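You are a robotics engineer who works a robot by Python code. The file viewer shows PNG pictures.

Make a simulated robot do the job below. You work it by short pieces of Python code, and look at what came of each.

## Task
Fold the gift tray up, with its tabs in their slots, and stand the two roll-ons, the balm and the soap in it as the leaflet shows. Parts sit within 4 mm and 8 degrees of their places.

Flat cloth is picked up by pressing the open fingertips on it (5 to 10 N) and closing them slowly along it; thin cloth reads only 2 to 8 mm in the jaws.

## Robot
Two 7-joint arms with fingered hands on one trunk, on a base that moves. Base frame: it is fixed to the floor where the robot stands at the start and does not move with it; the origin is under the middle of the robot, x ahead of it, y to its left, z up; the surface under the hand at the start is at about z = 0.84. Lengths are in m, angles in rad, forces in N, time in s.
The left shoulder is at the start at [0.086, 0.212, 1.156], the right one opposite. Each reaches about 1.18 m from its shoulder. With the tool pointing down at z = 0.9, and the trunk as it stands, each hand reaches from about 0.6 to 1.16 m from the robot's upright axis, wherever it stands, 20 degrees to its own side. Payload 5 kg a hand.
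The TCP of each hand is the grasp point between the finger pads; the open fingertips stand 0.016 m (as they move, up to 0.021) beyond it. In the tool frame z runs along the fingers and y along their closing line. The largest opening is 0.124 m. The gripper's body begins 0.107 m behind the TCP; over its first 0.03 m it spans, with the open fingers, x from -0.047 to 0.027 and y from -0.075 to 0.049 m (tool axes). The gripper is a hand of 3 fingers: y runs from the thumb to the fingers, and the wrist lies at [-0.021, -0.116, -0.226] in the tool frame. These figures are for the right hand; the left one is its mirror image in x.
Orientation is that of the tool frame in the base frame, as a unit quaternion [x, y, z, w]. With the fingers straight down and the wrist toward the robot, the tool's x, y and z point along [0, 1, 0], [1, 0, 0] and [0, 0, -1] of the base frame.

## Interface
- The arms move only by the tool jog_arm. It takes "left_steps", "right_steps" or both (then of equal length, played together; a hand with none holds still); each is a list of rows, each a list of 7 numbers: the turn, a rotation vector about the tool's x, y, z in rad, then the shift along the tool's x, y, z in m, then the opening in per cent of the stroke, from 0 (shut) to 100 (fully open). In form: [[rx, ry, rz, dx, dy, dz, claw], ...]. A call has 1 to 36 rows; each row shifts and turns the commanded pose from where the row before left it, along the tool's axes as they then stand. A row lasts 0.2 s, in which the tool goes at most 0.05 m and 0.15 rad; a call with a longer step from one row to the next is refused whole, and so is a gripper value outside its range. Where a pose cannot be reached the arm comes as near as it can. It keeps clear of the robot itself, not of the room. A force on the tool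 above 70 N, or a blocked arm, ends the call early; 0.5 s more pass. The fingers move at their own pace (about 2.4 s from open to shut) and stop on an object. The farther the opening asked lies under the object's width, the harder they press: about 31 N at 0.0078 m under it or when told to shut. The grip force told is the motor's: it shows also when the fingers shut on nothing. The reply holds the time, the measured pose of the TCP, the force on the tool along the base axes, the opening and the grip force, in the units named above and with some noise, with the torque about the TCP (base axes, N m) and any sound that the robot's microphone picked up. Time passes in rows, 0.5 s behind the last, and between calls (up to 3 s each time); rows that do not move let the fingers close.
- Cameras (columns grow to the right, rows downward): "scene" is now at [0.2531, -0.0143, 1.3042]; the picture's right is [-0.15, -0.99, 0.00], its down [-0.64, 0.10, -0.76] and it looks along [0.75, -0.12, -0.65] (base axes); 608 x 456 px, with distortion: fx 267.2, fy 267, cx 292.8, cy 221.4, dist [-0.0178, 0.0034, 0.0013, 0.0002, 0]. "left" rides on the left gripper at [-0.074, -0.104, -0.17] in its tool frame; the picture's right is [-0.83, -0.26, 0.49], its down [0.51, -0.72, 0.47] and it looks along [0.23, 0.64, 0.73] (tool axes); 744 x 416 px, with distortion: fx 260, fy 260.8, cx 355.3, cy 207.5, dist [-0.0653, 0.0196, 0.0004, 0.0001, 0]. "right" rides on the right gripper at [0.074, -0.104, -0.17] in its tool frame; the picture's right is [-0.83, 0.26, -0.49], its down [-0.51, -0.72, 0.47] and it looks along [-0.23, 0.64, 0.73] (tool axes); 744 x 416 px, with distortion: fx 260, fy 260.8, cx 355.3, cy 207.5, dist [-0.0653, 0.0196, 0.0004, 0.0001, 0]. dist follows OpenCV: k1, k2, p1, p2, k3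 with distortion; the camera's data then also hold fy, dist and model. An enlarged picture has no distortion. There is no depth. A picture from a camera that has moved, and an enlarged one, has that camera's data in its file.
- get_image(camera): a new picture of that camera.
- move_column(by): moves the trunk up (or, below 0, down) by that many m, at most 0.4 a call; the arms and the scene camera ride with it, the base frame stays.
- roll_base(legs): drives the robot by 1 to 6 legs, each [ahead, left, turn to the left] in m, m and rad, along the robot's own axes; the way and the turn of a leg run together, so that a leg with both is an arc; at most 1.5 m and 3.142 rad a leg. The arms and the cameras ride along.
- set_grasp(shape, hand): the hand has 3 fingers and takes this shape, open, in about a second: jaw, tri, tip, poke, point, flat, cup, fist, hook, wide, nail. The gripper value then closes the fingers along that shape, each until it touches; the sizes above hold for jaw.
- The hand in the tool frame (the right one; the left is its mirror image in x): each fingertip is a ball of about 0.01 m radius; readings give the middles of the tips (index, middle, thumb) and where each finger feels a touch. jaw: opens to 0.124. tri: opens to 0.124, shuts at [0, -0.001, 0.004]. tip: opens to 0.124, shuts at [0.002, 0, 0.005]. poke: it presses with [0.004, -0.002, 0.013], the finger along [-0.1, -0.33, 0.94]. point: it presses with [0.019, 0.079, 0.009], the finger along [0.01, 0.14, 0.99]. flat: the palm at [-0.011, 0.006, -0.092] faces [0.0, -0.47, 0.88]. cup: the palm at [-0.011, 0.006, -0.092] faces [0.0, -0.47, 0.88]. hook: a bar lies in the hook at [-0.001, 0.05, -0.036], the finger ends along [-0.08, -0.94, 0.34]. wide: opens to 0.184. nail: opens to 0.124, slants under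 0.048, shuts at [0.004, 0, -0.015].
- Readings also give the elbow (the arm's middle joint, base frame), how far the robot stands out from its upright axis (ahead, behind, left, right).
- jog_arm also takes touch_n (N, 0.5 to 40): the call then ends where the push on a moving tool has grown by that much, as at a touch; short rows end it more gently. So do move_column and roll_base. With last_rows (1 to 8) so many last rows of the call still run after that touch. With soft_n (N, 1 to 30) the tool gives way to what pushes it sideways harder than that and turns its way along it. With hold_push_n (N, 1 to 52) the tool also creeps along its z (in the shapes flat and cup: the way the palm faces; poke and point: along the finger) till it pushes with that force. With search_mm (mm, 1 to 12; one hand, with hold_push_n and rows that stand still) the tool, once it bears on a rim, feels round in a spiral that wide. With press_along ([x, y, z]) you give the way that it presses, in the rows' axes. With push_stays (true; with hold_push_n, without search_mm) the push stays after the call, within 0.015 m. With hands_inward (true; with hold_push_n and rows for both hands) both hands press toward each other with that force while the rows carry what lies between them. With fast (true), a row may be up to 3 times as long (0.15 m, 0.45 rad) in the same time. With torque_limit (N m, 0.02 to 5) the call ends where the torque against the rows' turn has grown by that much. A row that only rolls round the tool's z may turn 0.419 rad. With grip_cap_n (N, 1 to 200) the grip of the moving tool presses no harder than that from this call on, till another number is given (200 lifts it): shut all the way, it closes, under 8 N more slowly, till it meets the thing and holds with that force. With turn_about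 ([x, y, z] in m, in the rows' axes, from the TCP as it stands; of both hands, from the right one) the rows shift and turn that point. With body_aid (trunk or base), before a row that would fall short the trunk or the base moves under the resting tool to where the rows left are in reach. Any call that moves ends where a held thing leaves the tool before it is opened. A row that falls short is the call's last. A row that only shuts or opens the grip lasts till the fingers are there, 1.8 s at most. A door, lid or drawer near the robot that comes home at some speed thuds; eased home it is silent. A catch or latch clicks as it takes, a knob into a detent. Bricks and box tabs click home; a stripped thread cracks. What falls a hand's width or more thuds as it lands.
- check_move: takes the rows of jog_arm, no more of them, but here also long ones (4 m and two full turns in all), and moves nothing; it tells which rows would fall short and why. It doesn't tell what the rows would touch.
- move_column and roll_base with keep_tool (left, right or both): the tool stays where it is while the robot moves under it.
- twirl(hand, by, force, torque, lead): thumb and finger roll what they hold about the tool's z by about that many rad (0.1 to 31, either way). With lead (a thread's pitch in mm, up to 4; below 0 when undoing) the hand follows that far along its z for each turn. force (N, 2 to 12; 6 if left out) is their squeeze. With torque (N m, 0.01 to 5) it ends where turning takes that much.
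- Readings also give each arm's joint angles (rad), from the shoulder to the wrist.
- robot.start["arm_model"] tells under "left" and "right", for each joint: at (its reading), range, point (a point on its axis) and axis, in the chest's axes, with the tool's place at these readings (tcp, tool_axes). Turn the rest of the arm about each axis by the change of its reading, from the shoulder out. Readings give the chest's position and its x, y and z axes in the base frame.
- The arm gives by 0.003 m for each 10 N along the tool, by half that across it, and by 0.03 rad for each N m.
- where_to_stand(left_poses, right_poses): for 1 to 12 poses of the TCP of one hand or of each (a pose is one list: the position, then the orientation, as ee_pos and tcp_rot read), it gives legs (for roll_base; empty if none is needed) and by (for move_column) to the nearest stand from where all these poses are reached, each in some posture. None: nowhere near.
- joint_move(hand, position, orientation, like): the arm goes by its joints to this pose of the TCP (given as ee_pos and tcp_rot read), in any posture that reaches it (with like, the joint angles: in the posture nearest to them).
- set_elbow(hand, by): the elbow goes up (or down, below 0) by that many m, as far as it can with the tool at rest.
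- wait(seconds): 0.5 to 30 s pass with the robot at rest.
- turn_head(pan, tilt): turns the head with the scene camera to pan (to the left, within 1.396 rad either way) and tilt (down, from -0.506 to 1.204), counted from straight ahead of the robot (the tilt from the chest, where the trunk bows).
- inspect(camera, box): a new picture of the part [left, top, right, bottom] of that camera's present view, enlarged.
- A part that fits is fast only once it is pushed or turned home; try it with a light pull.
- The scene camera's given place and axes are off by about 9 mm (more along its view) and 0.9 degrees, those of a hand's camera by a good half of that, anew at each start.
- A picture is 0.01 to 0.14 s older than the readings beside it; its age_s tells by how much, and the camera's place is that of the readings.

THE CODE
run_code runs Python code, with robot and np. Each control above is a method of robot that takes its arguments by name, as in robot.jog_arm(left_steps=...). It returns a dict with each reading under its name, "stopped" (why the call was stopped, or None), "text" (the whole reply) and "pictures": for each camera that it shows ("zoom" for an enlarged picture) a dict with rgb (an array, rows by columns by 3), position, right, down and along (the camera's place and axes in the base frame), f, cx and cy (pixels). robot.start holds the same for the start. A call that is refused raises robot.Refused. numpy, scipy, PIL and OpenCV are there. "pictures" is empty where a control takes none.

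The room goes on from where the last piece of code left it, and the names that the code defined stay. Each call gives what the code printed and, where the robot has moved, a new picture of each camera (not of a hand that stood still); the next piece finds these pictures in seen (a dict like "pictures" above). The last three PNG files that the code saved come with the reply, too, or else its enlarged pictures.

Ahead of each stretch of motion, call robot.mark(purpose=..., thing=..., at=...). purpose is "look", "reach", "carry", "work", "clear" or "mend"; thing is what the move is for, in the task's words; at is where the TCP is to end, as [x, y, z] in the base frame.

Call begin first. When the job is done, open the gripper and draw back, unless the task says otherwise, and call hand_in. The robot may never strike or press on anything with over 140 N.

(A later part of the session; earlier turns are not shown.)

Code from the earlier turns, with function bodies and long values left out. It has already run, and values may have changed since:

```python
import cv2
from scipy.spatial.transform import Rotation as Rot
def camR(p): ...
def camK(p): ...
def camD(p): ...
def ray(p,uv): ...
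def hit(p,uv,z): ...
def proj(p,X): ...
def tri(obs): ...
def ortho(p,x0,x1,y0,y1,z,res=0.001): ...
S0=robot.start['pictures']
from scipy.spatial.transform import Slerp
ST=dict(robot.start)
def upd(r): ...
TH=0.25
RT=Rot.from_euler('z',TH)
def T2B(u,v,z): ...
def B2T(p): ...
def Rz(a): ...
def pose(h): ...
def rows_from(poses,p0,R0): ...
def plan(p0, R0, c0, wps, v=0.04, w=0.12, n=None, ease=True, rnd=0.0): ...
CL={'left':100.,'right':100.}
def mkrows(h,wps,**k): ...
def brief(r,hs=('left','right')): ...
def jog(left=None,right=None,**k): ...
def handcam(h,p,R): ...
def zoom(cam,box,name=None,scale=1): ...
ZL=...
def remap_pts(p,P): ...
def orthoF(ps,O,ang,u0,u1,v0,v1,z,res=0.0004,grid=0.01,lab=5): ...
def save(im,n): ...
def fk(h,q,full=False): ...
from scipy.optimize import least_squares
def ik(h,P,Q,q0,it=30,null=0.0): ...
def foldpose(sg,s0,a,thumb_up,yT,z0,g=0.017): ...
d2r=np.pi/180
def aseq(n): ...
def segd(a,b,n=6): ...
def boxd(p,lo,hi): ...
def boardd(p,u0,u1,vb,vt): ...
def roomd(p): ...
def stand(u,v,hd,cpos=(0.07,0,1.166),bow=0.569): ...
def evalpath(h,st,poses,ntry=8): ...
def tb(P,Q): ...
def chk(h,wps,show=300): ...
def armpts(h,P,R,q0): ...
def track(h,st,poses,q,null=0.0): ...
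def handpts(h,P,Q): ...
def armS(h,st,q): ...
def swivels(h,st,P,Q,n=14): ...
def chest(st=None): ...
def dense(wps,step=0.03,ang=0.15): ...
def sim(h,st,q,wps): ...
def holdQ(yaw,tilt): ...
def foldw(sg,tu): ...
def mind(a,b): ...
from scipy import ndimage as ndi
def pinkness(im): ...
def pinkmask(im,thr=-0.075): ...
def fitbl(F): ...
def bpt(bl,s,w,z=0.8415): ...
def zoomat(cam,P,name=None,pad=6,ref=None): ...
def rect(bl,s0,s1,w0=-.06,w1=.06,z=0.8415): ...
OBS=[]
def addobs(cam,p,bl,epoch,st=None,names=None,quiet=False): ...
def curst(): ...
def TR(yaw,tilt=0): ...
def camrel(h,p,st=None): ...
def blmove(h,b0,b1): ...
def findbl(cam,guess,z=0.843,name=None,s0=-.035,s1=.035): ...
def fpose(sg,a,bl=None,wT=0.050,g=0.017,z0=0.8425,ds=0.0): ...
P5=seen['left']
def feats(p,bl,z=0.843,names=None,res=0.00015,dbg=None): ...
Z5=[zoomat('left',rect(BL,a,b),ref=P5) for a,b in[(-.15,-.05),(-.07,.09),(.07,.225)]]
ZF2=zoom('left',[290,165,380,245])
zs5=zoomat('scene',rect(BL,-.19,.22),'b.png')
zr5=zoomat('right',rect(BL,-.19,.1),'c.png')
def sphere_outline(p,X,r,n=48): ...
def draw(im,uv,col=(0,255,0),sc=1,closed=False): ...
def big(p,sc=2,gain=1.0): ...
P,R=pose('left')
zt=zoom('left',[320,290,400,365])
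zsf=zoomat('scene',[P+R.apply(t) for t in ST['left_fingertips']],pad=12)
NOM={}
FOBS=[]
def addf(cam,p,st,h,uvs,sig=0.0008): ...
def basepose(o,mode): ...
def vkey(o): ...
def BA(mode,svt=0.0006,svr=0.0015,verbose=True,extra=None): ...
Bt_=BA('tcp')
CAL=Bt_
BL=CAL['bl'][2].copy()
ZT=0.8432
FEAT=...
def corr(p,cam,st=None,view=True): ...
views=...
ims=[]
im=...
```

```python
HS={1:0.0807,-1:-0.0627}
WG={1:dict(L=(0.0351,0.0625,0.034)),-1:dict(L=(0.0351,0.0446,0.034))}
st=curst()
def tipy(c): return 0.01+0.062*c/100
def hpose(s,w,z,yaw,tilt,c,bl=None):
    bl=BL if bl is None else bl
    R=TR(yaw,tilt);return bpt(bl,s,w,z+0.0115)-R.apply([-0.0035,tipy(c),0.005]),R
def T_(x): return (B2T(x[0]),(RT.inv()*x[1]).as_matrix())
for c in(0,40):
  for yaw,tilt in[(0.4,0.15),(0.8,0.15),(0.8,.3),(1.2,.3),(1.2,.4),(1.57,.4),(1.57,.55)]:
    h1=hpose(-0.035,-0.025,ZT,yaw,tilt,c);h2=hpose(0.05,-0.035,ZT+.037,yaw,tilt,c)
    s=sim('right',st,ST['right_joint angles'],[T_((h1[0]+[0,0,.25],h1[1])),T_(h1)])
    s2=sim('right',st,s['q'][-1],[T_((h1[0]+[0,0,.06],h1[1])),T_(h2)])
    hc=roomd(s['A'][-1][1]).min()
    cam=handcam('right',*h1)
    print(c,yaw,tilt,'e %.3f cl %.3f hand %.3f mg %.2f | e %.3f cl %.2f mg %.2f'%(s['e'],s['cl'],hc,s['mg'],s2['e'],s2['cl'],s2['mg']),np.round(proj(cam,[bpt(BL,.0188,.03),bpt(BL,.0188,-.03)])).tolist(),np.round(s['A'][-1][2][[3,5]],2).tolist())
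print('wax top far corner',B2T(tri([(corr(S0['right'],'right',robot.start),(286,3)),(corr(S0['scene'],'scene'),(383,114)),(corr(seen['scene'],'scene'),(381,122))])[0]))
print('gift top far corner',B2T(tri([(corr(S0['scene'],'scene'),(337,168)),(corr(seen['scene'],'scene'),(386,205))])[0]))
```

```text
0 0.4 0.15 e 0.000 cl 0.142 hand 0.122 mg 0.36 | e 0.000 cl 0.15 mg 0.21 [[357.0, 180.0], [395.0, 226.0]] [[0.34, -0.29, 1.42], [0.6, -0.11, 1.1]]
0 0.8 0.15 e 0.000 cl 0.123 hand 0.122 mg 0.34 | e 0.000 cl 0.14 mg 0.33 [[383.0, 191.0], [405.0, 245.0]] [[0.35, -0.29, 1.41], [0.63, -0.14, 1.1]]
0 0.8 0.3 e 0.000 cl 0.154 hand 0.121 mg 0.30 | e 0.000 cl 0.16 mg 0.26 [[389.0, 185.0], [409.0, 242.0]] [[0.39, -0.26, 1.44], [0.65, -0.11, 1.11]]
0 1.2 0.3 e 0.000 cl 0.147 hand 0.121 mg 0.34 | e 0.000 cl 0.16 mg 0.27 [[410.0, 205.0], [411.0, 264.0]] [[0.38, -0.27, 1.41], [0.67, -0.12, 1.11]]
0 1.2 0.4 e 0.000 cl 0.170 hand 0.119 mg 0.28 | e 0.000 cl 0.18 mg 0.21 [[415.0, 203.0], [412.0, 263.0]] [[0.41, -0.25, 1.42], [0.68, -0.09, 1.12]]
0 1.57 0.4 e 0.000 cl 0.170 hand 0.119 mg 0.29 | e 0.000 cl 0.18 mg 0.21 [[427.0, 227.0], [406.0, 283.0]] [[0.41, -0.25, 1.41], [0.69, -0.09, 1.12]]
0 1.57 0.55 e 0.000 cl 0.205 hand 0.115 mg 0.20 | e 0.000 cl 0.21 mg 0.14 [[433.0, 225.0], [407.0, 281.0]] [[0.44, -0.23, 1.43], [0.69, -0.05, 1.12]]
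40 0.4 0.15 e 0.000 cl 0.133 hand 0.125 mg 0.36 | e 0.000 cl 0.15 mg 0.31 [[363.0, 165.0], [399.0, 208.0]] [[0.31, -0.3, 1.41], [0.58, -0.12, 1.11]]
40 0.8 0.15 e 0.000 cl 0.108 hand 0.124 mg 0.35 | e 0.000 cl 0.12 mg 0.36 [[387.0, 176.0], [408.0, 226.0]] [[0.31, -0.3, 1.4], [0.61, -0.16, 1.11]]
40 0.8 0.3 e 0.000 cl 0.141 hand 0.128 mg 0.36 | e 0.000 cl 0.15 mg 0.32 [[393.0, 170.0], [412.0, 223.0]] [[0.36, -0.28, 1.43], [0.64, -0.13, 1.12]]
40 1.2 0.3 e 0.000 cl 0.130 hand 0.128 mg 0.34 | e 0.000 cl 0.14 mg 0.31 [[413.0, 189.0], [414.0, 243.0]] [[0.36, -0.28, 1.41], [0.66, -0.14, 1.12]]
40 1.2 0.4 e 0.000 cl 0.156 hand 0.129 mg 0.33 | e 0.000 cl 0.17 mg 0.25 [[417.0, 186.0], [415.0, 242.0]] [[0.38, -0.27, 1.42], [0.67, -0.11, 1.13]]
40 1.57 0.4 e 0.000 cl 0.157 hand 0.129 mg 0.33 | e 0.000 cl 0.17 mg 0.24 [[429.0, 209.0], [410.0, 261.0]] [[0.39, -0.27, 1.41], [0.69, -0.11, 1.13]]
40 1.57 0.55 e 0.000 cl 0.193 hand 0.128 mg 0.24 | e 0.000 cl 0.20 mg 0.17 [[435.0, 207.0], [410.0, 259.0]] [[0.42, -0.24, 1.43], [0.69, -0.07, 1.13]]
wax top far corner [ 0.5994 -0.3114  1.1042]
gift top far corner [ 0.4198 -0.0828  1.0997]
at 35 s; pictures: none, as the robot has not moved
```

```python
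def both(wl,wr,**k):
    pl,Rl=pose('left');pr,Rr=pose('right')
    n=max(len(plan(pl,Rl,CL['left'],wl,**k)),len(plan(pr,Rr,CL['right'],wr,**k)))
    k=dict(k);k['n']=n
    return rows_from(plan(pl,Rl,CL['left'],wl,**k),pl,Rl),rows_from(plan(pr,Rr,CL['right'],wr,**k),pr,Rr)
H1=hpose(-0.035,-0.022,ZT,0.15,0.17,45)
s=sim('right',st,ST['right_joint angles'],[T_((H1[0]+[0,0,.2],TR(.5,.17))),T_(H1)]);print(s['e'],s['cl'],s['mg'],roomd(s['A'][-1][1]).min())
pre=fpose(1,[0,0,0],wT=0.10,z0=ZT-0.001)
robot.mark(purpose='reach',thing='gift tray wing',at=pre[0].tolist())
r=upd(robot.set_grasp(shape='tip',hand='left'));CL['left']=100;print(ST['left_fingertips'],ST['left_opening'])
P,R=pose('left');sl=Slerp([0,1],Rot.concatenate([R,pre[1]]))
L,Rr=both([((P+pre[0])/2+RT.apply([0,0.02,0.02]),sl(0.5),55),(pre[0],pre[1],22)],[(H1[0]+[0,0,.2],TR(.5,.17),65),(H1[0]+[0,0,.06],H1[1],45)],rnd=2,v=0.035,w=0.11)
print(len(L),robot.check_move(left_steps=L,right_steps=Rr)['text'][:80])
r=jog(left=L,right=Rr)
for h in('left','right'):print(ST[h+'_fingertips'],ST[h+'_joint angles'],B2T(ST[h+'_elbow']))
```

```text
3.6109430400274444e-05 0.14461631634350486 0.3543974151522056 0.1262902061916178
[[-0.0008, 0.0704, 0.0023], [0.0144, -0.0038, -0.0528], [-0.0006, -0.0722, 0.0018]] 0.1166
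16 every row is in reach
left fingertips at the last pose, as now bent (base frame)
t 39.7 stopped: None
  left [1.0512 0.1173 0.8422] q [-0.094  0.701 -0.7    0.095] F [-0.4, -0.5, -0.1] T [0.02, -0.01, -0.01] open 0.027 grip 0.1
  right [ 0.8249 -0.0716  0.9246] q [ 0.551  0.83  -0.072 -0.047] F [-0.3, -1.1, 0.7] T [0.04, -0.03, -0.05] open 0.0553 grip 0.1
  * left joints allow a turn about the tool's z of : [1.222, -0.873]
  * right joints allow a turn about the tool's z of : [2.269, -0.175]
[[-0.0019, 0.0174, 0.0042], [0.0124, -0.0036, -0.058], [-0.0009, -0.0205, 0.0029]] [0.997, 0.079, -0.583, 1.134, 1.187, -1.15, 2.054] [0.5088 0.5368 0.9496]
[[0.0075, 0.0367, 0.0058], [-0.0155, 0.0386, 0.0051], [0.0004, -0.0367, 0.004]] [-0.513, 2.059, 0.323, 2.143, 1.031, -0.567, 0.981] [ 0.2891 -0.3019  1.4404]
at 40 s; pictures: scene, right, left
```

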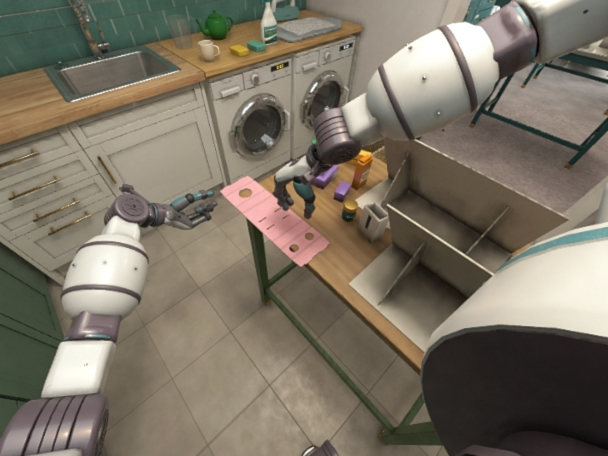

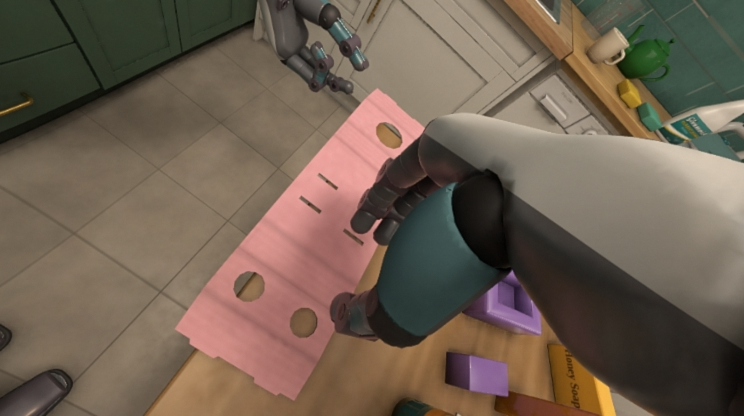

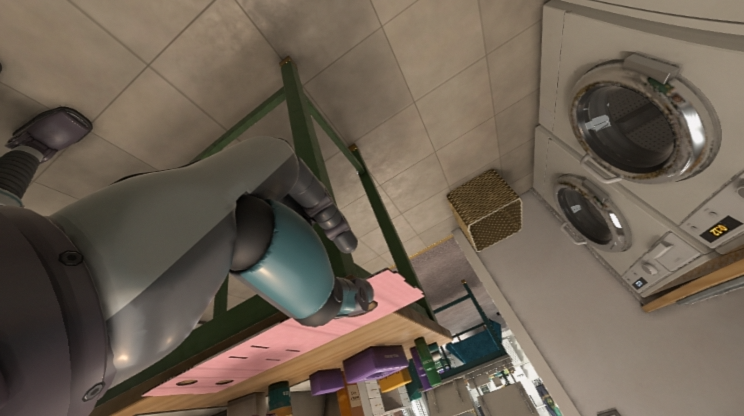

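```python
def featsC(cam,p,bl,st=None,names=None):
    q=corr(p,cam,st);F=feats(q,bl,z=ZT,names=names);return F
def addobsC(cam,p,bl,epoch,names=None):
    F=featsC(cam,p,bl,names=names)
    if not F:print(cam,'none');return
    o=dict(cam=cam,p={k:v for k,v in p.items() if k!='rgb'},F=F,epoch=epoch)
    if cam!='scene':o['tcp']=pose(cam)
    OBS.append(o);print(cam,{k:(round(float(v[2]),2),np.round((v[1]-bpt(bl,*FEAT[k],ZT))[:2]*1000,1).tolist()) for k,v in F.items()})
def tips(h): 
    P,R=pose(h);return [P+R.apply(t) for t in ST[h+'_fingertips']]
def zc(cam,P,pad=6):
    ref=corr(robot.get_image(camera=cam)['pictures'][cam],cam);return zoomat(cam,P,pad=pad,ref=ref)
addobsC('right',zc('right',rect(BL,-.14,-.10,-.05,.05)),BL,2)
addobsC('right',zc('right',rect(BL,-.03,.03,-.05,.05)),BL,2)
addobsC('left',zc('left',rect(BL,-.14,.03,-.05,.05)),BL,2)
def outline(bl,z=ZT):
    h=[(-.1765,.057),(-.1425,.06),(.1782,.06),(.2122,.057),(.2122,.043),(.2152,.041),(.2152,.019),(.2122,.017)]
    h=[(-.1765,.017),(-.1795,.019),(-.1795,.041),(-.1765,.043)]+h
    pts=h+[(s,-w) for s,w in h[::-1]];pts.append(pts[0])
    return np.vstack([segd(bpt(bl,*a,z),bpt(bl,*b,z),8) for a,b in zip(pts[:-1],pts[1:])])
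ims=[];ZZ={}
for cam in('right','left','scene'):
    tl=tips('left');z=zc(cam,[tl[0],tl[2],bpt(BL,.2122,.057),bpt(BL,.178,.06)],pad=16);ZZ[cam]=z;q=corr(z,cam);im=big(z,2,1.3)
    for i in(0,2):draw(im,sphere_outline(q,tl[i],0.0097),sc=2);print(cam,i,proj(q,tl[i]))
    draw(im,proj(q,outline(BL)),(0,255,255),2);save(im,cam+'.png')
```

```text
right {'h1p': (1.0, [-0.5, 1.2]), 'h1m': (1.0, [-0.4, 0.9])}
right {'s1p': (1.03, [0.2, 1.1]), 's1m': (1.03, [0.2, 1.1]), 's2p': (1.0, [0.4, 1.2])}
left {'s1p': (0.95, [5.8, 4.5]), 's1m': (0.96, [5.8, 5.9]), 's2p': (0.95, [5.0, 4.2]), 's2m': (0.96, [4.9, 5.4]), 'h1p': (0.91, [8.1, 5.8]), 'h1m': (0.91, [8.1, 7.1])}
right 0 [[288.5821 231.7336]]
right 2 [[349.7823 110.1552]]
left 0 [[267.5823  95.2322]]
left 2 [[323.9045 324.5012]]
scene 0 [[264.2998 289.2142]]
scene 2 [[235.3277 205.2352]]
at 40 s; pictures: right.png, left.png, scene.png
```

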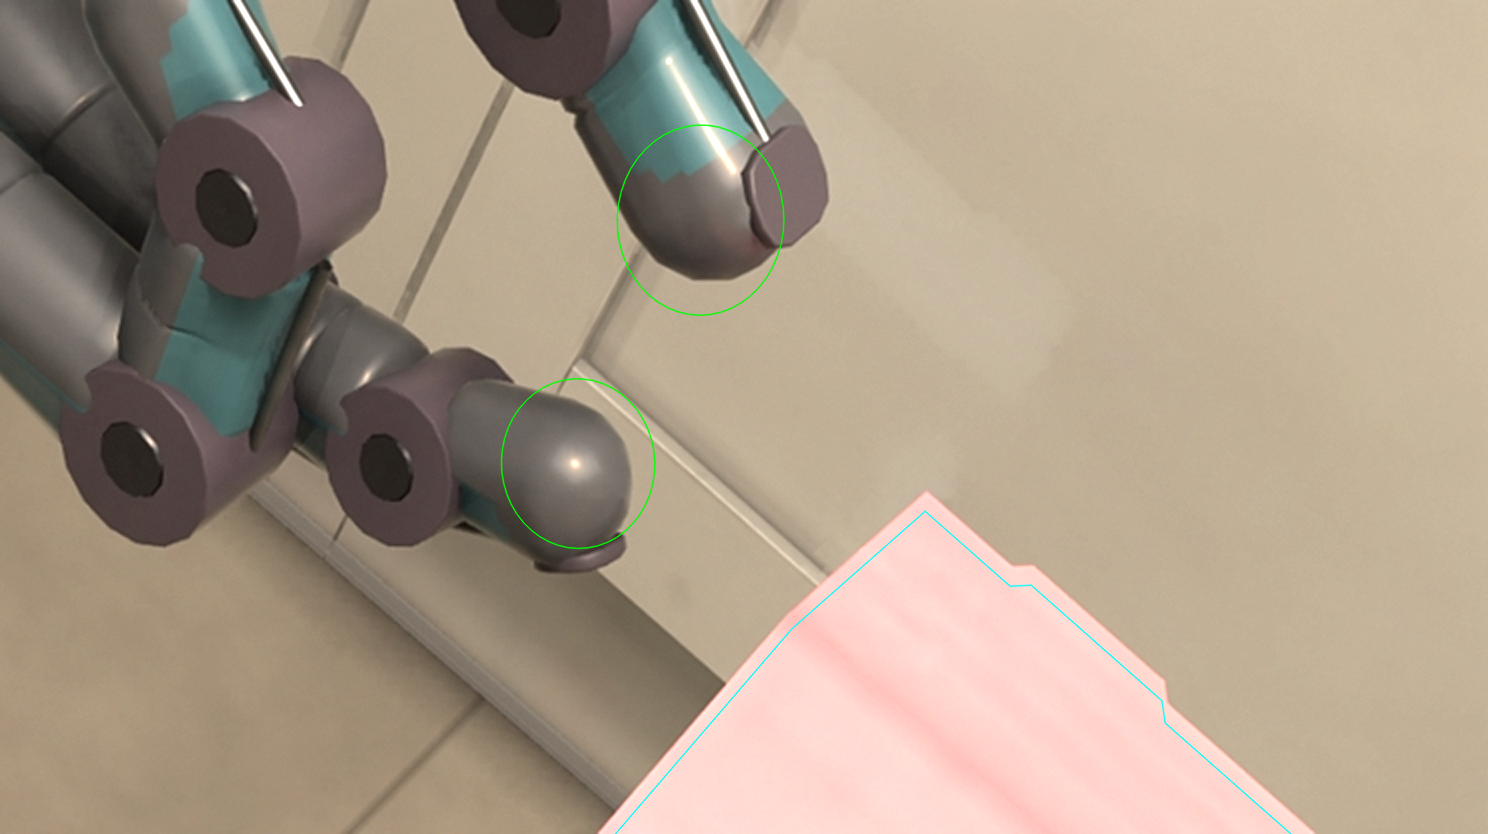

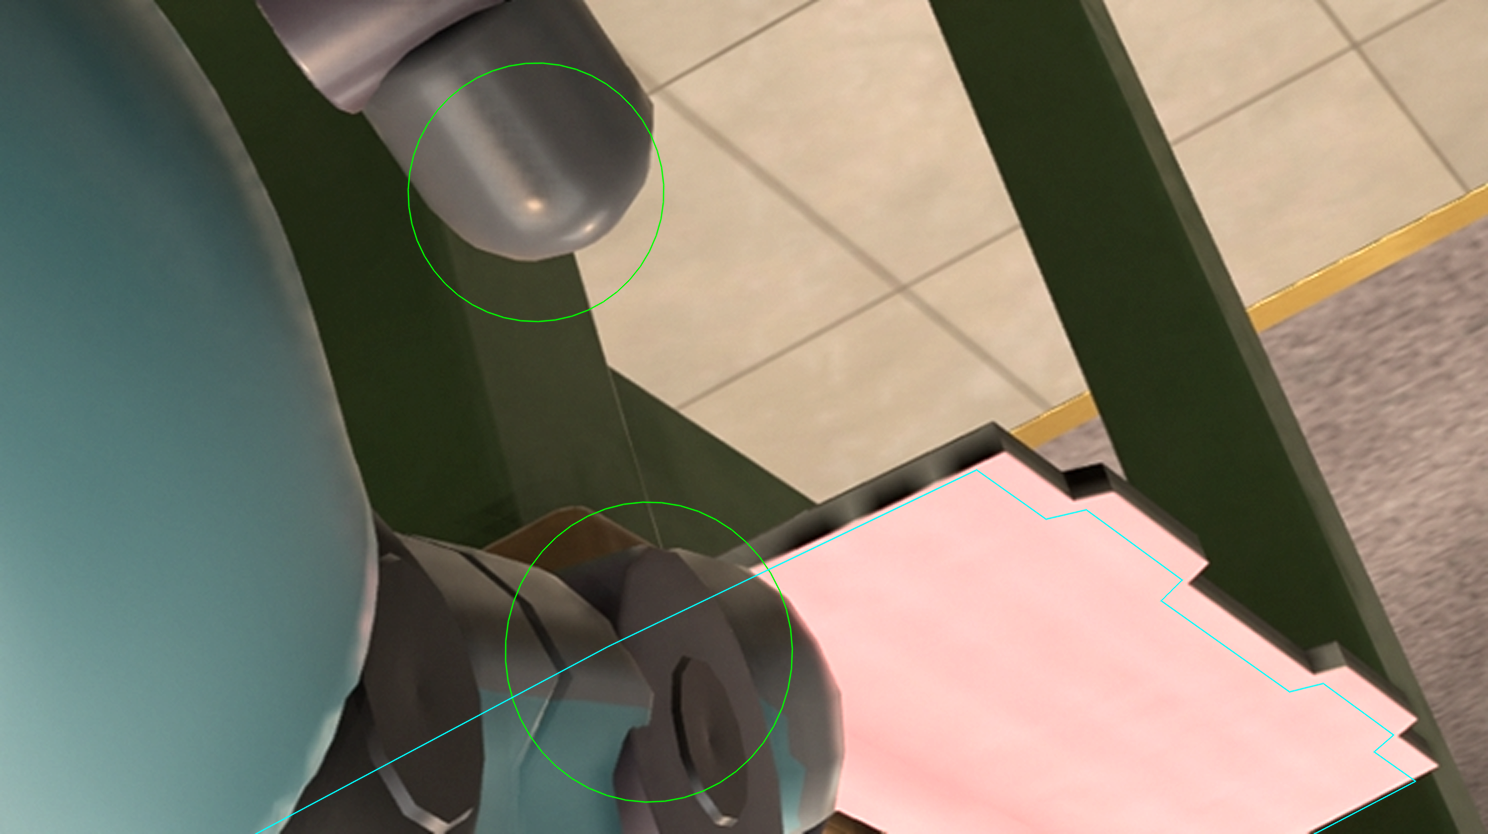

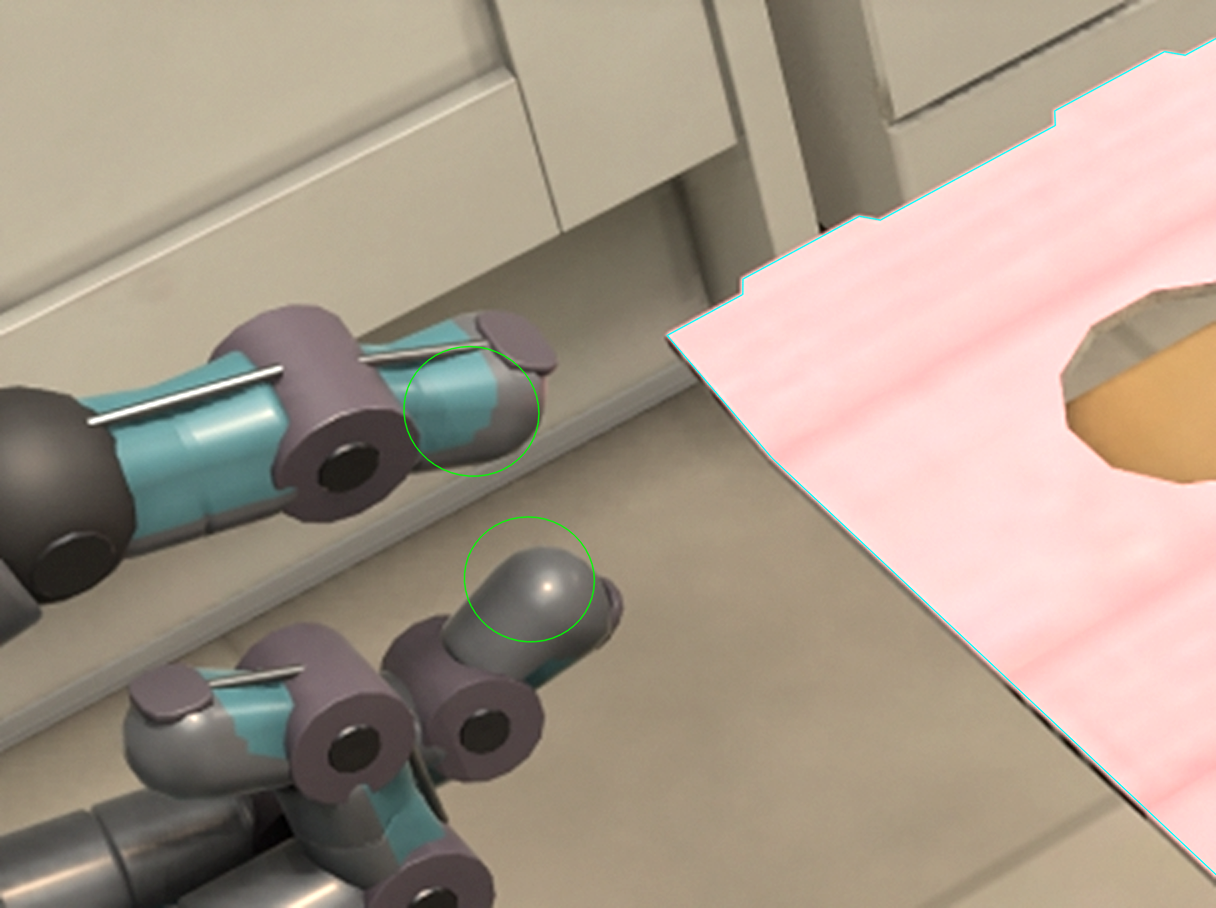

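```python
stx=dict(ST);t=np.array(ST['left_fingertips']);t[0,1]+=0.0042;t[2,1]-=0.0042;stx['left_fingertips']=t
addf('right',ZZ['right'],stx,'left',{0:(275,239),2:(359,96)},0.001)
addf('left',ZZ['left'],stx,'left',{0:(264,69)},0.001)
addf('scene',ZZ['scene'],stx,'left',{0:(273.5,305),2:(240,197.5)},0.001)
Bg_=BA('given');Bt_=BA('tcp')
for k,v in Bt_['view'].items():print(k[0],np.round(v*1000,1),np.round(Bg_['view'][k]*1000,1))
for h in('left','right'):print(camrel(h,seen[h]))
```

```text
given cost [45.7 16.5 22.1 14. ]
  left [ 0.0031 -0.0036 -0.0077  0.003  -0.0075  0.0028] sd [0.0005 0.0005 0.0006 0.0014 0.0015 0.0016]
  right [ 0.0028  0.0037  0.0133  0.0015 -0.0065  0.0041] sd [0.001  0.0007 0.0008 0.0013 0.0019 0.0014]
  scene [ 0.0014 -0.003   0.0017  0.0061  0.0115 -0.003 ] sd [0.0018 0.0016 0.0013 0.0021 0.0023 0.0018]
  model [ 0.0188  0.03   -0.1206  0.1475  0.8432] [0.     0.     0.0001 0.0002 0.0004]
  poses [[0.6165028734719518, -0.10163539143504287, -0.09318409873786138], [0.6176300513003583, -0.10211405329621677, -0.09269666332168609], [0.7101778423396056, -0.03593649064084958, 0.01756513730013311]] [0.0004 0.0004 0.0014]
tcp cost [45.  15.5 20.6 16.7]
  left [ 0.0023 -0.0037 -0.0077  0.0016 -0.0081  0.0018] sd [0.0005 0.0005 0.0006 0.0014 0.0015 0.0016]
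  right [ 0.0025  0.0034  0.0127  0.0038 -0.0069  0.0029] sd [0.001  0.0007 0.0008 0.0013 0.0019 0.0014]
  scene [ 0.0017 -0.0029  0.0019  0.0061  0.0113 -0.0041] sd [0.0018 0.0016 0.0013 0.0021 0.0023 0.0018]
  model [ 0.0188  0.03   -0.1205  0.1473  0.8433] [0.     0.     0.0001 0.0002 0.0004]
  poses [[0.6175233230955103, -0.10228839357464085, -0.09159014715696974], [0.6169835502577135, -0.10171868715030198, -0.09121887652316717], [0.7103620745990291, -0.03617793676756694, 0.018583349833588343]] [0.0004 0.0004 0.0014]
left [-0.2 -0.3  0.1  0.3 -0.4 -0.1] [-0.2  0.1 -0.  -0.2 -0.4 -0. ]
left [ 0.2 -0.4 -0.3  0.2  0.3 -0.7] [ 0.3 -0.4  0.1  0.7  0.3 -0.6]
left [ 0.2 -0.   0.3 -0.2  0.6 -0.2] [-0.1  0.1 -0.3  0.3  0.4  0.5]
left [ 0.5 -0.   0.2  0.4  0.9  0.3] [-0.3 -0.3 -0.2  0.6 -0.3  0.2]
left [-0.1  0.   0.3  1.3 -0.7  1.2] [ 0.2  0.6  0.4  0.3 -0.4  1.4]
left [-0.6  0.6 -0.8 -2.  -1.1 -0.4] [ 0.2 -0.3 -0.1 -1.4 -0.  -1.4]
right [-0.1  0.  -0.2  0.  -1.4 -0.1] [ 0.1 -0.1  0.4 -1.1 -0.2 -0.6]
right [ 0.   0.4  0.5 -0.4  0.1 -0.5] [ 0.6  0.4 -0.3 -0.1  0.8 -0.9]
right [-0.1  0.2  0.2 -0.3  0.   0.2] [-0.1 -0.1 -0.   0.2 -0.3  0.7]
right [ 0.2 -0.5 -0.2  0.9  1.   0.6] [-0.4 -0.2  0.3  1.1 -0.6  1. ]
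scene [ 0.2 -0.   0.1 -0.   0.7 -0.2] [ 0.2  0.1 -0.1 -0.3  0.7 -0.2]
scene [-0.   0.1 -0.1 -0.6  0.2  0. ] [-0.1 -0.   0.1 -0.   0.2  0.1]
scene [-0.1 -0.1 -0.   0.7 -0.8  0.1] [-0.1 -0.1 -0.   0.4 -0.7  0. ]
(array([-0.0725, -0.1056, -0.1721]), array([0.2329, 0.6402, 0.7321]))
(array([ 0.0752, -0.104 , -0.17  ]), array([-0.2303,  0.6407,  0.7325]))
at 40 s; pictures: none, as the robot has not moved
```

```python
CAL=Bt_;BL=CAL['bl'][2].copy()
H1=hpose(-0.035,-0.022,ZT,0.15,0.17,45)
robot.mark(purpose='work',thing='gift tray (hold down)',at=H1[0].tolist())
r=jog(right=mkrows('right',[(H1[0]+[0,0,.003],H1[1],45)],v=0.018))
P,R=pose('right')
r=jog(right=[[0,0,0,0,0,0,45]]*6,hold_push_n=12,push_stays=True,press_along=R.inv().apply([0,0,-1]).tolist())
print(ST['right_fingertips'],P-H1[0],pose('right')[0]-H1[0])
PC=np.array([-0.0015,-0.001,0.0])
def fposeT(sg,a,pc=None,**k):
    P,R=fpose(sg,a,**k);return P-R.apply(PC if pc is None else pc),R
G=dict(wT=0.051,g=0.0165,z0=ZT-0.0011)
g0=fposeT(1,[0,0,0],**G)
robot.mark(purpose='reach',thing='gift tray wing',at=g0[0].tolist())
r=jog(left=mkrows('left',[(g0[0],g0[1],14)],v=0.015));print(ST['left_fingertips'],pose('left')[0]-g0[0])
z=zc('right',rect(BL,-.14,.03,-.05,.05));print({k:np.round((v[1]-bpt(BL,*FEAT[k],ZT))[:2]*1000,1).tolist() for k,v in featsC('right',z,BL).items()})
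z=zc('scene',rect(BL,-.14,.16,-.05,.05));print({k:np.round((v[1]-bpt(BL,*FEAT[k],ZT))[:2]*1000,1).tolist() for k,v in featsC('scene',z,BL).items()})
def overlay(cam,pts,name,pad=16,lines=None,sc=2,gain=1.2,hand='left'):
    z=zc(cam,pts,pad=pad);q=corr(z,cam);im=big(z,sc,gain)
    for l in (lines or []):draw(im,proj(q,l),(0,255,255),sc)
    if name:save(im,name)
    return z,q,im
for cam in('right','scene'):overlay(cam,[g0[0],bpt(BL,.2122,.057),bpt(BL,.178,.06)],cam+'.png',lines=[outline(BL)])
```

```text
t 41.3 stopped: None
  right [ 0.8266 -0.0717  0.8706] q [ 0.55   0.831 -0.069 -0.045] F [0.3, 0.0, -0.2] T [0.01, 0.02, -0.01] open 0.0559 grip 0.0
  * right joints allow a turn about the tool's z of : [2.269, -0.524]
t 43.0 stopped: None
  right [ 0.8275 -0.0716  0.8644] q [ 0.551  0.831 -0.061 -0.041] F [-1.5, -1.2, 12.7] T [0.27, -0.34, -0.01] open 0.055 grip 0.0
  * left_mean force : [-0.09, -0.14, -0.07]
  * right_mean force : [0.06, -0.74, 8.61]
  * right_still pressing with : 12
  * right_touch : [[0.0131, 0.0368, 0.016], [-0.0105, 0.0351, 0.0162], None]
  * right joints allow a turn about the tool's z of : [2.269, -0.524]
[[0.0074, 0.036, 0.0055], [-0.016, 0.0364, 0.0052], [-0.0003, -0.0392, 0.0043]] [0.0013 0.0001 0.0046] [ 0.0022  0.0002 -0.0016]
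t 45.5 stopped: None
  left [1.0618 0.0702 0.8415] q [-0.092  0.702 -0.7    0.094] F [-0.1, -0.3, 0.1] T [0.01, -0.03, -0.03] open 0.0195 grip 0.1
  * right_still pressing with : 12
  * right_touch : [[0.0143, 0.0398, 0.0166], None, None]
  * left joints allow a turn about the tool's z of : [1.222, -0.873]
[[-0.002, 0.0177, 0.0047], [0.0129, -0.0039, -0.0568], [0.0, -0.0201, 0.0032]] [0.0007 0.     0.0004]
{'s1p': [1.6, 0.9], 's2p': [1.6, 1.4], 'h1p': [1.2, 1.7]}
{'s1p': [2.2, 1.7], 's2p': [2.2, 2.1], 'h1p': [1.9, 2.1], 'h2': [2.8, 1.9]}
at 45 s; pictures: scene, right, left, right.png, scene.png
```

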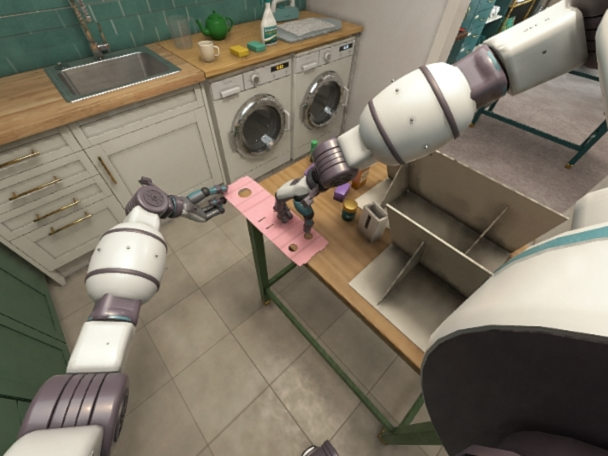

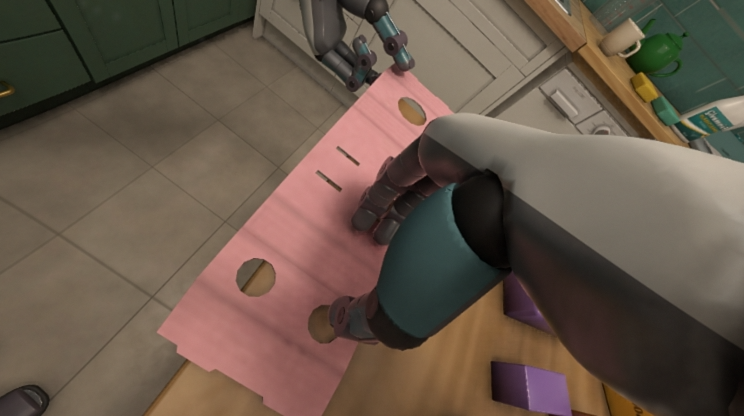

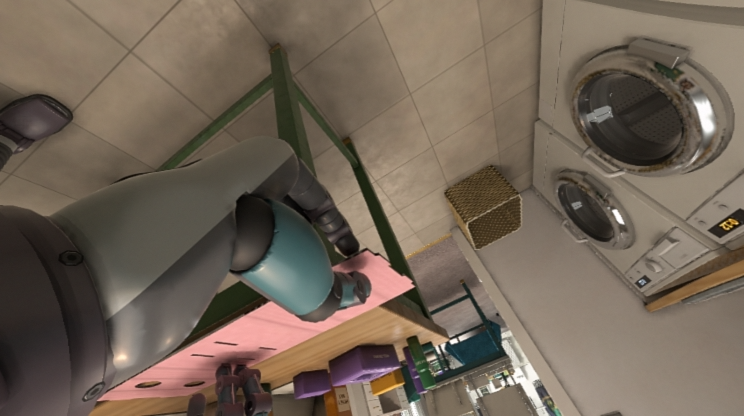

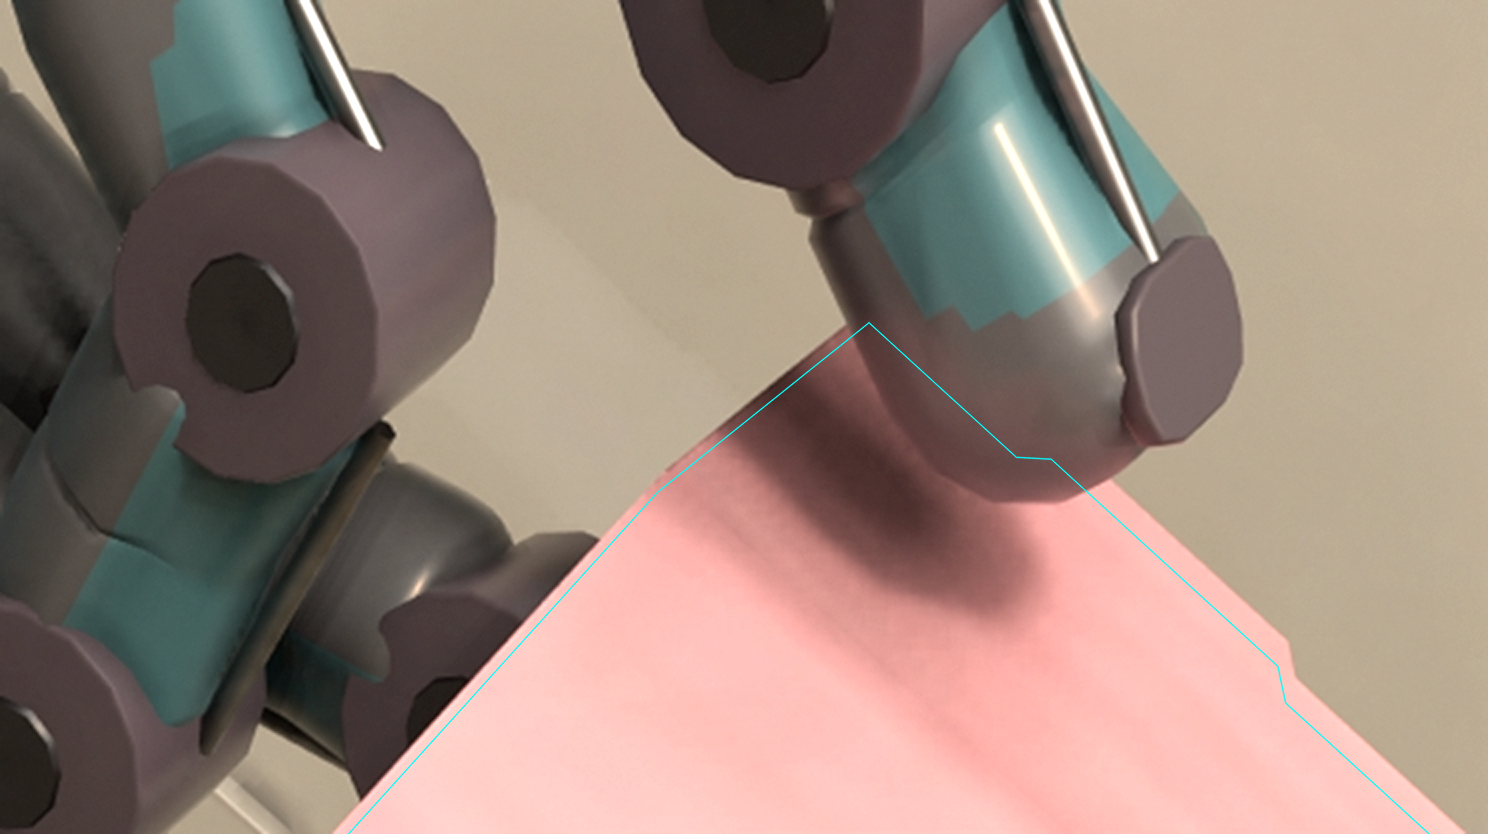

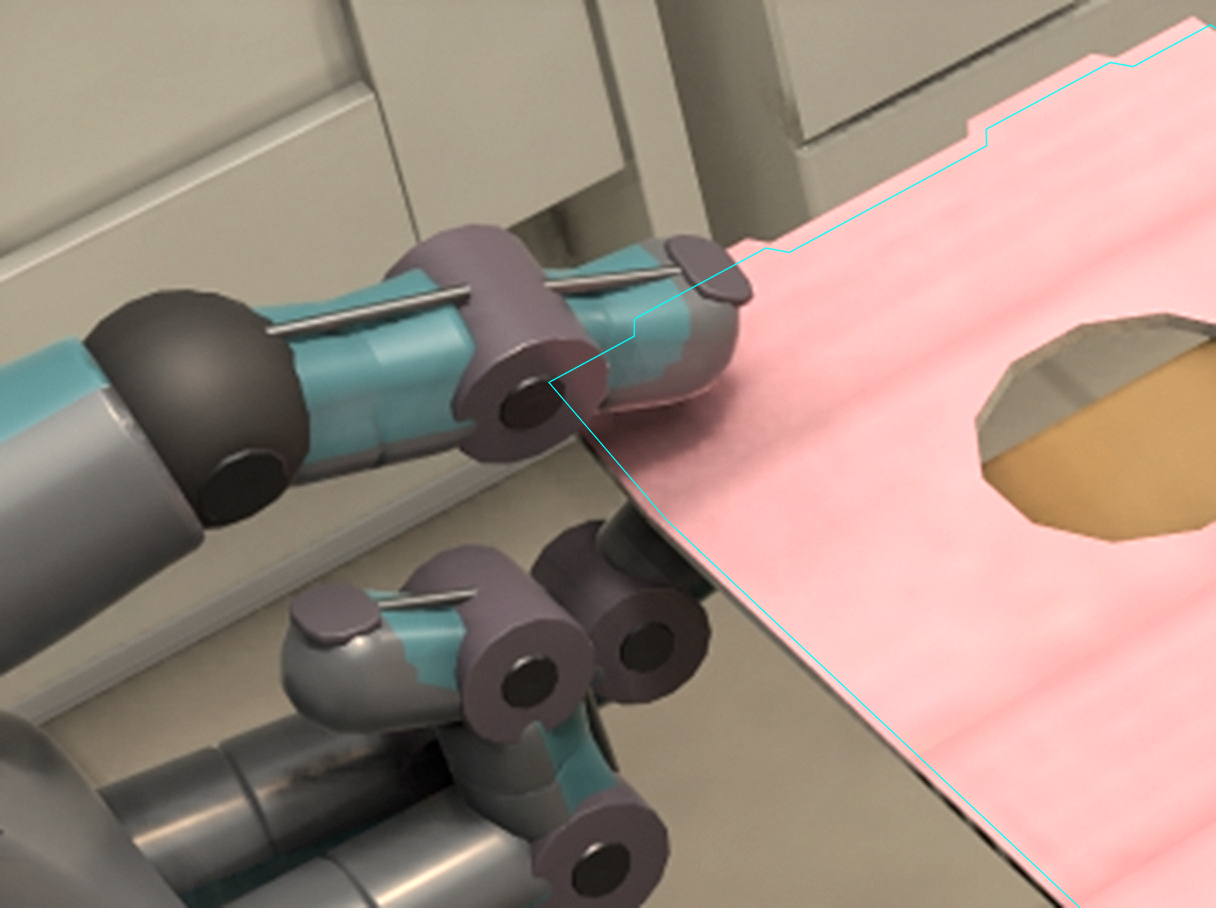

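```python
Bn=BL+[.002,.001,0]
addobsC('right',zc('right',rect(BL,-.14,.03,-.0,.05)),Bn,3)
addobsC('scene',zc('scene',rect(BL,-.14,.17,-.05,.05)),Bn,3)
addobsC('left',zc('left',rect(BL,-.14,.03,-.05,.05)),Bn,3)
CAL=BA('tcp',verbose=False);BL=CAL['bl'][3].copy();print(BL,CAL['bl'][2],CAL['x'][18:23])
g0=fposeT(1,[0,0,0],**G);P,R=pose('left');print(g0[0]-P,(R.inv()*g0[1]).as_rotvec())
rows=rows_from([(g0[0],g0[1],8),(g0[0],g0[1],0),(g0[0],g0[1],0),(g0[0],g0[1],0)],P,R)
r=jog(left=rows,grip_cap_n=28);print(ST['left_fingertips'])
for cam in('right','scene'):overlay(cam,[g0[0],bpt(BL,.2122,.057),bpt(BL,.178,.06)],cam+'.png',lines=[outline(BL)],sc=1)
```

```text
right {'s1p': (1.0, [-0.2, -0.5]), 's2p': (0.96, [-0.2, -0.0]), 'h1p': (0.99, [-0.6, 0.2])}
scene {'s1p': (0.99, [0.6, 0.2]), 's2p': (0.97, [0.5, 0.7]), 'h1p': (0.99, [0.2, 0.6]), 'h2': (1.02, [1.1, 0.4])}
left {'s1p': (1.0, [0.6, 2.3]), 's2p': (0.98, [0.5, 2.2]), 's2m': (1.04, [-0.2, 2.0]), 'h1p': (0.96, [0.2, 3.3]), 'h1m': (0.96, [-0.3, 3.0])}
[ 0.7122 -0.035   0.0147] [ 0.7104 -0.0362  0.0185] [ 0.0188  0.03   -0.1205  0.1474  0.8431]
[ 0.0011  0.0009 -0.0004] [ 0.0024 -0.0009 -0.0032]
t 47.8 stopped: None
  left [1.0632 0.0704 0.842 ] q [ 0.096 -0.699  0.702 -0.094] F [-0.7, -1.1, 2.1] T [0.05, 0.07, 0.01] open 0.0008 grip 28.0
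  * left_mean force : [-0.19, -0.97, 2.36]
  * left_touch : [[-0.0031, 0.0009, 0.0056], None, [-0.0012, -0.0019, 0.0035]]
  * right_mean force : [-2.37, -2.07, 11.74]
  * right_still pressing with : 12
  * right_touch : [[0.0138, 0.0397, 0.0163], None, None]
  * left joints allow a turn about the tool's z of : [1.222, -0.698]
[[-0.0044, 0.0074, 0.0051], [0.0115, -0.0059, -0.0679], [0.0001, -0.009, 0.0032]]
at 48 s; pictures: scene, left, right.png, scene.png
```

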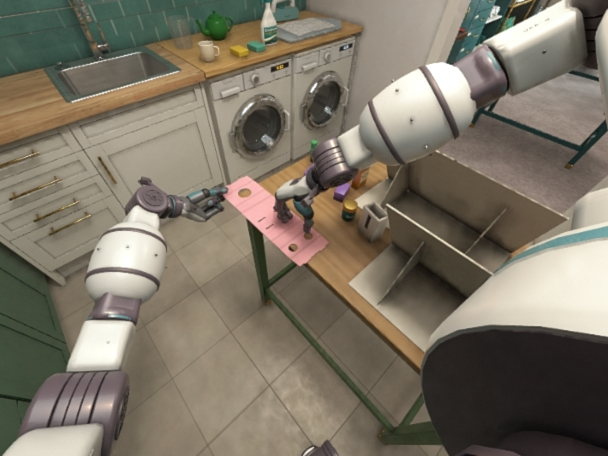

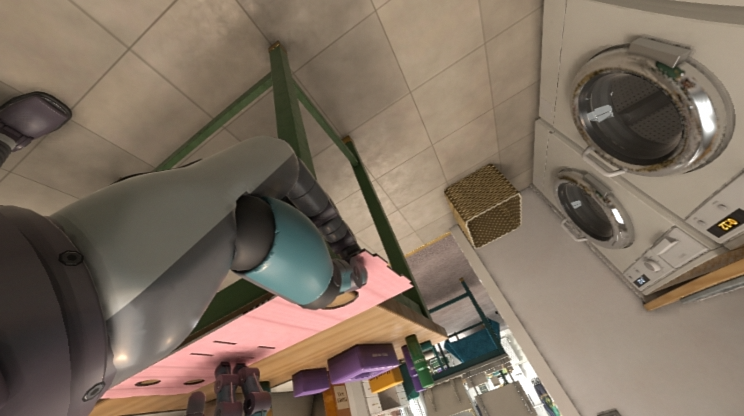

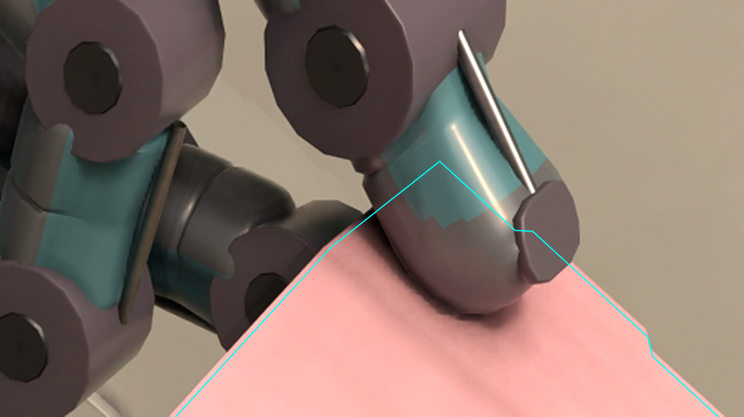

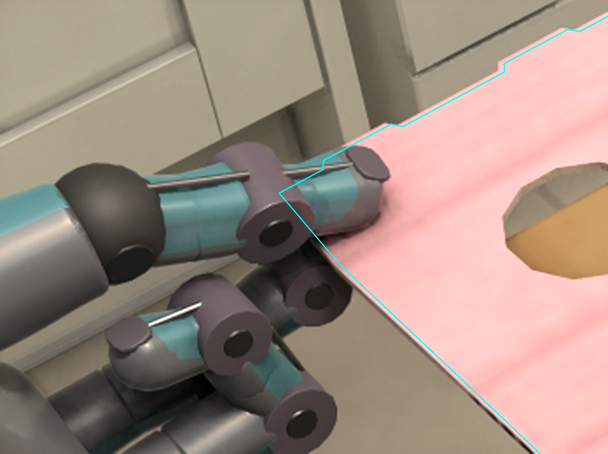

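```python
def toBL(X,bl=None):
    bl=BL if bl is None else bl
    return Rz(-(TH+bl[2])).apply(np.array(X)-T2B(bl[0],bl[1],0))
PC=np.array([-0.0022,-0.0005,0.0]);P,R=pose('left');c=toBL(P+R.apply(PC));print(c)
G=dict(wT=c[1],g=c[0]-0.1782,z0=ZT-0.0011);print(G)
AK=np.array([[0,0,0],[4,19,12],[45,30,35],[86,42,57],[90,58,84],[90,82,92]])*d2r
from scipy.interpolate import PchipInterpolator
def afun(AK): return PchipInterpolator(AK.sum(1),AK)
def foldrows(sg,ph0,ph1,AK,step=0.11,claw=0):
    f=afun(AK);n=int(np.ceil(abs(ph1-ph0)/step))+2
    wt=np.ones(n);wt[0]=wt[-1]=.35;wt[1]=wt[-2]=.75
    ph=ph0+np.cumsum(wt)/wt.sum()*(ph1-ph0)
    ps=[(*fposeT(sg,f(x),**G),claw) for x in ph]
    return rows_from(ps,*pose('left')),ps
rows,ps=foldrows(1,0,AK[-1].sum(),AK,step=0.14);print(len(rows),robot.check_move(left_steps=rows)['text'][:200])
PH=110*d2r
rows,ps=foldrows(1,0,PH,AK)
robot.mark(purpose='work',thing='gift tray wing (fold)',at=ps[-1][0].tolist())
r=jog(left=rows+[[0]*7]*2);print(ST['left_fingertips'],ST['left_joint angles'],pose('left')[0]-ps[-1][0],(pose('left')[1].inv()*ps[-1][1]).as_rotvec())
def wingpts(sg,a,w,z0=None,bl=None):
    bl=BL if bl is None else bl;z0=ZT-0.001 if z0 is None else z0
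    L=WG[sg]['L'];c=np.cumsum(a);s=HS[sg]+sg*np.r_[0,np.cumsum(L*np.cos(c))];z=z0+np.r_[0,np.cumsum(L*np.sin(c))]
    return np.array([bpt(bl,s[i],w*(0.95 if i==3 else 1),z[i]) for i in range(4)])
def winglines(sg,a):
    A,B=wingpts(sg,a,.06),wingpts(sg,a,-.06);return [A,B]+[np.array([A[i],B[i]]) for i in range(4)]
a=afun(AK)(PH)
for cam in('right','scene'):overlay(cam,np.vstack(winglines(1,a)+[rect(BL,-.03,.08)]),cam+'.png',lines=winglines(1,a)+[rect(BL,-.0627,.0807,z=ZT)[[0,1,3,2,0]]],sc=2,pad=6)
```

```text
[0.1956 0.0503 0.8425]
{'wT': np.float64(0.050299757827466), 'g': np.float64(0.01739946607124107), 'z0': 0.8421}
35 every row is in reach
left fingertips at the last pose, as now bent (base frame): [[0.887, 0.018, 0.867], [0.881, 0.092, 0.881], [0.902, 0.025, 0.869]]
t 52.5 stopped: None
  left [0.9898 0.0518 0.941 ] q [ 0.519  0.48  -0.326  0.628] F [-0.1, 0.0, -2.0] T [-0.02, 0.12, 0.02] open 0.0008 grip 28.0
  * left_mean force : [-0.24, -0.57, -0.62]
  * left_touch : [[-0.0048, 0.0007, 0.0048], None, [0.0002, -0.0015, 0.003]]
  * right_mean force : [-0.45, -0.31, 11.64]
  * right_still pressing with : 12
  * right_touch : [[0.0147, 0.0395, 0.0166], None, None]
  * left joints allow a turn about the tool's z of : [6.283, -3.316]
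[[-0.0044, 0.0074, 0.0051], [0.012, -0.0032, -0.0706], [-0.0012, -0.0094, 0.0027]] [0.852, 0.192, -0.911, 1.391, 0.531, 0.195, 1.269] [ 0.0004  0.0014 -0.0007] [ 0.003  -0.0001  0.0035]
at 53 s; pictures: scene, left, right.png, scene.png
```

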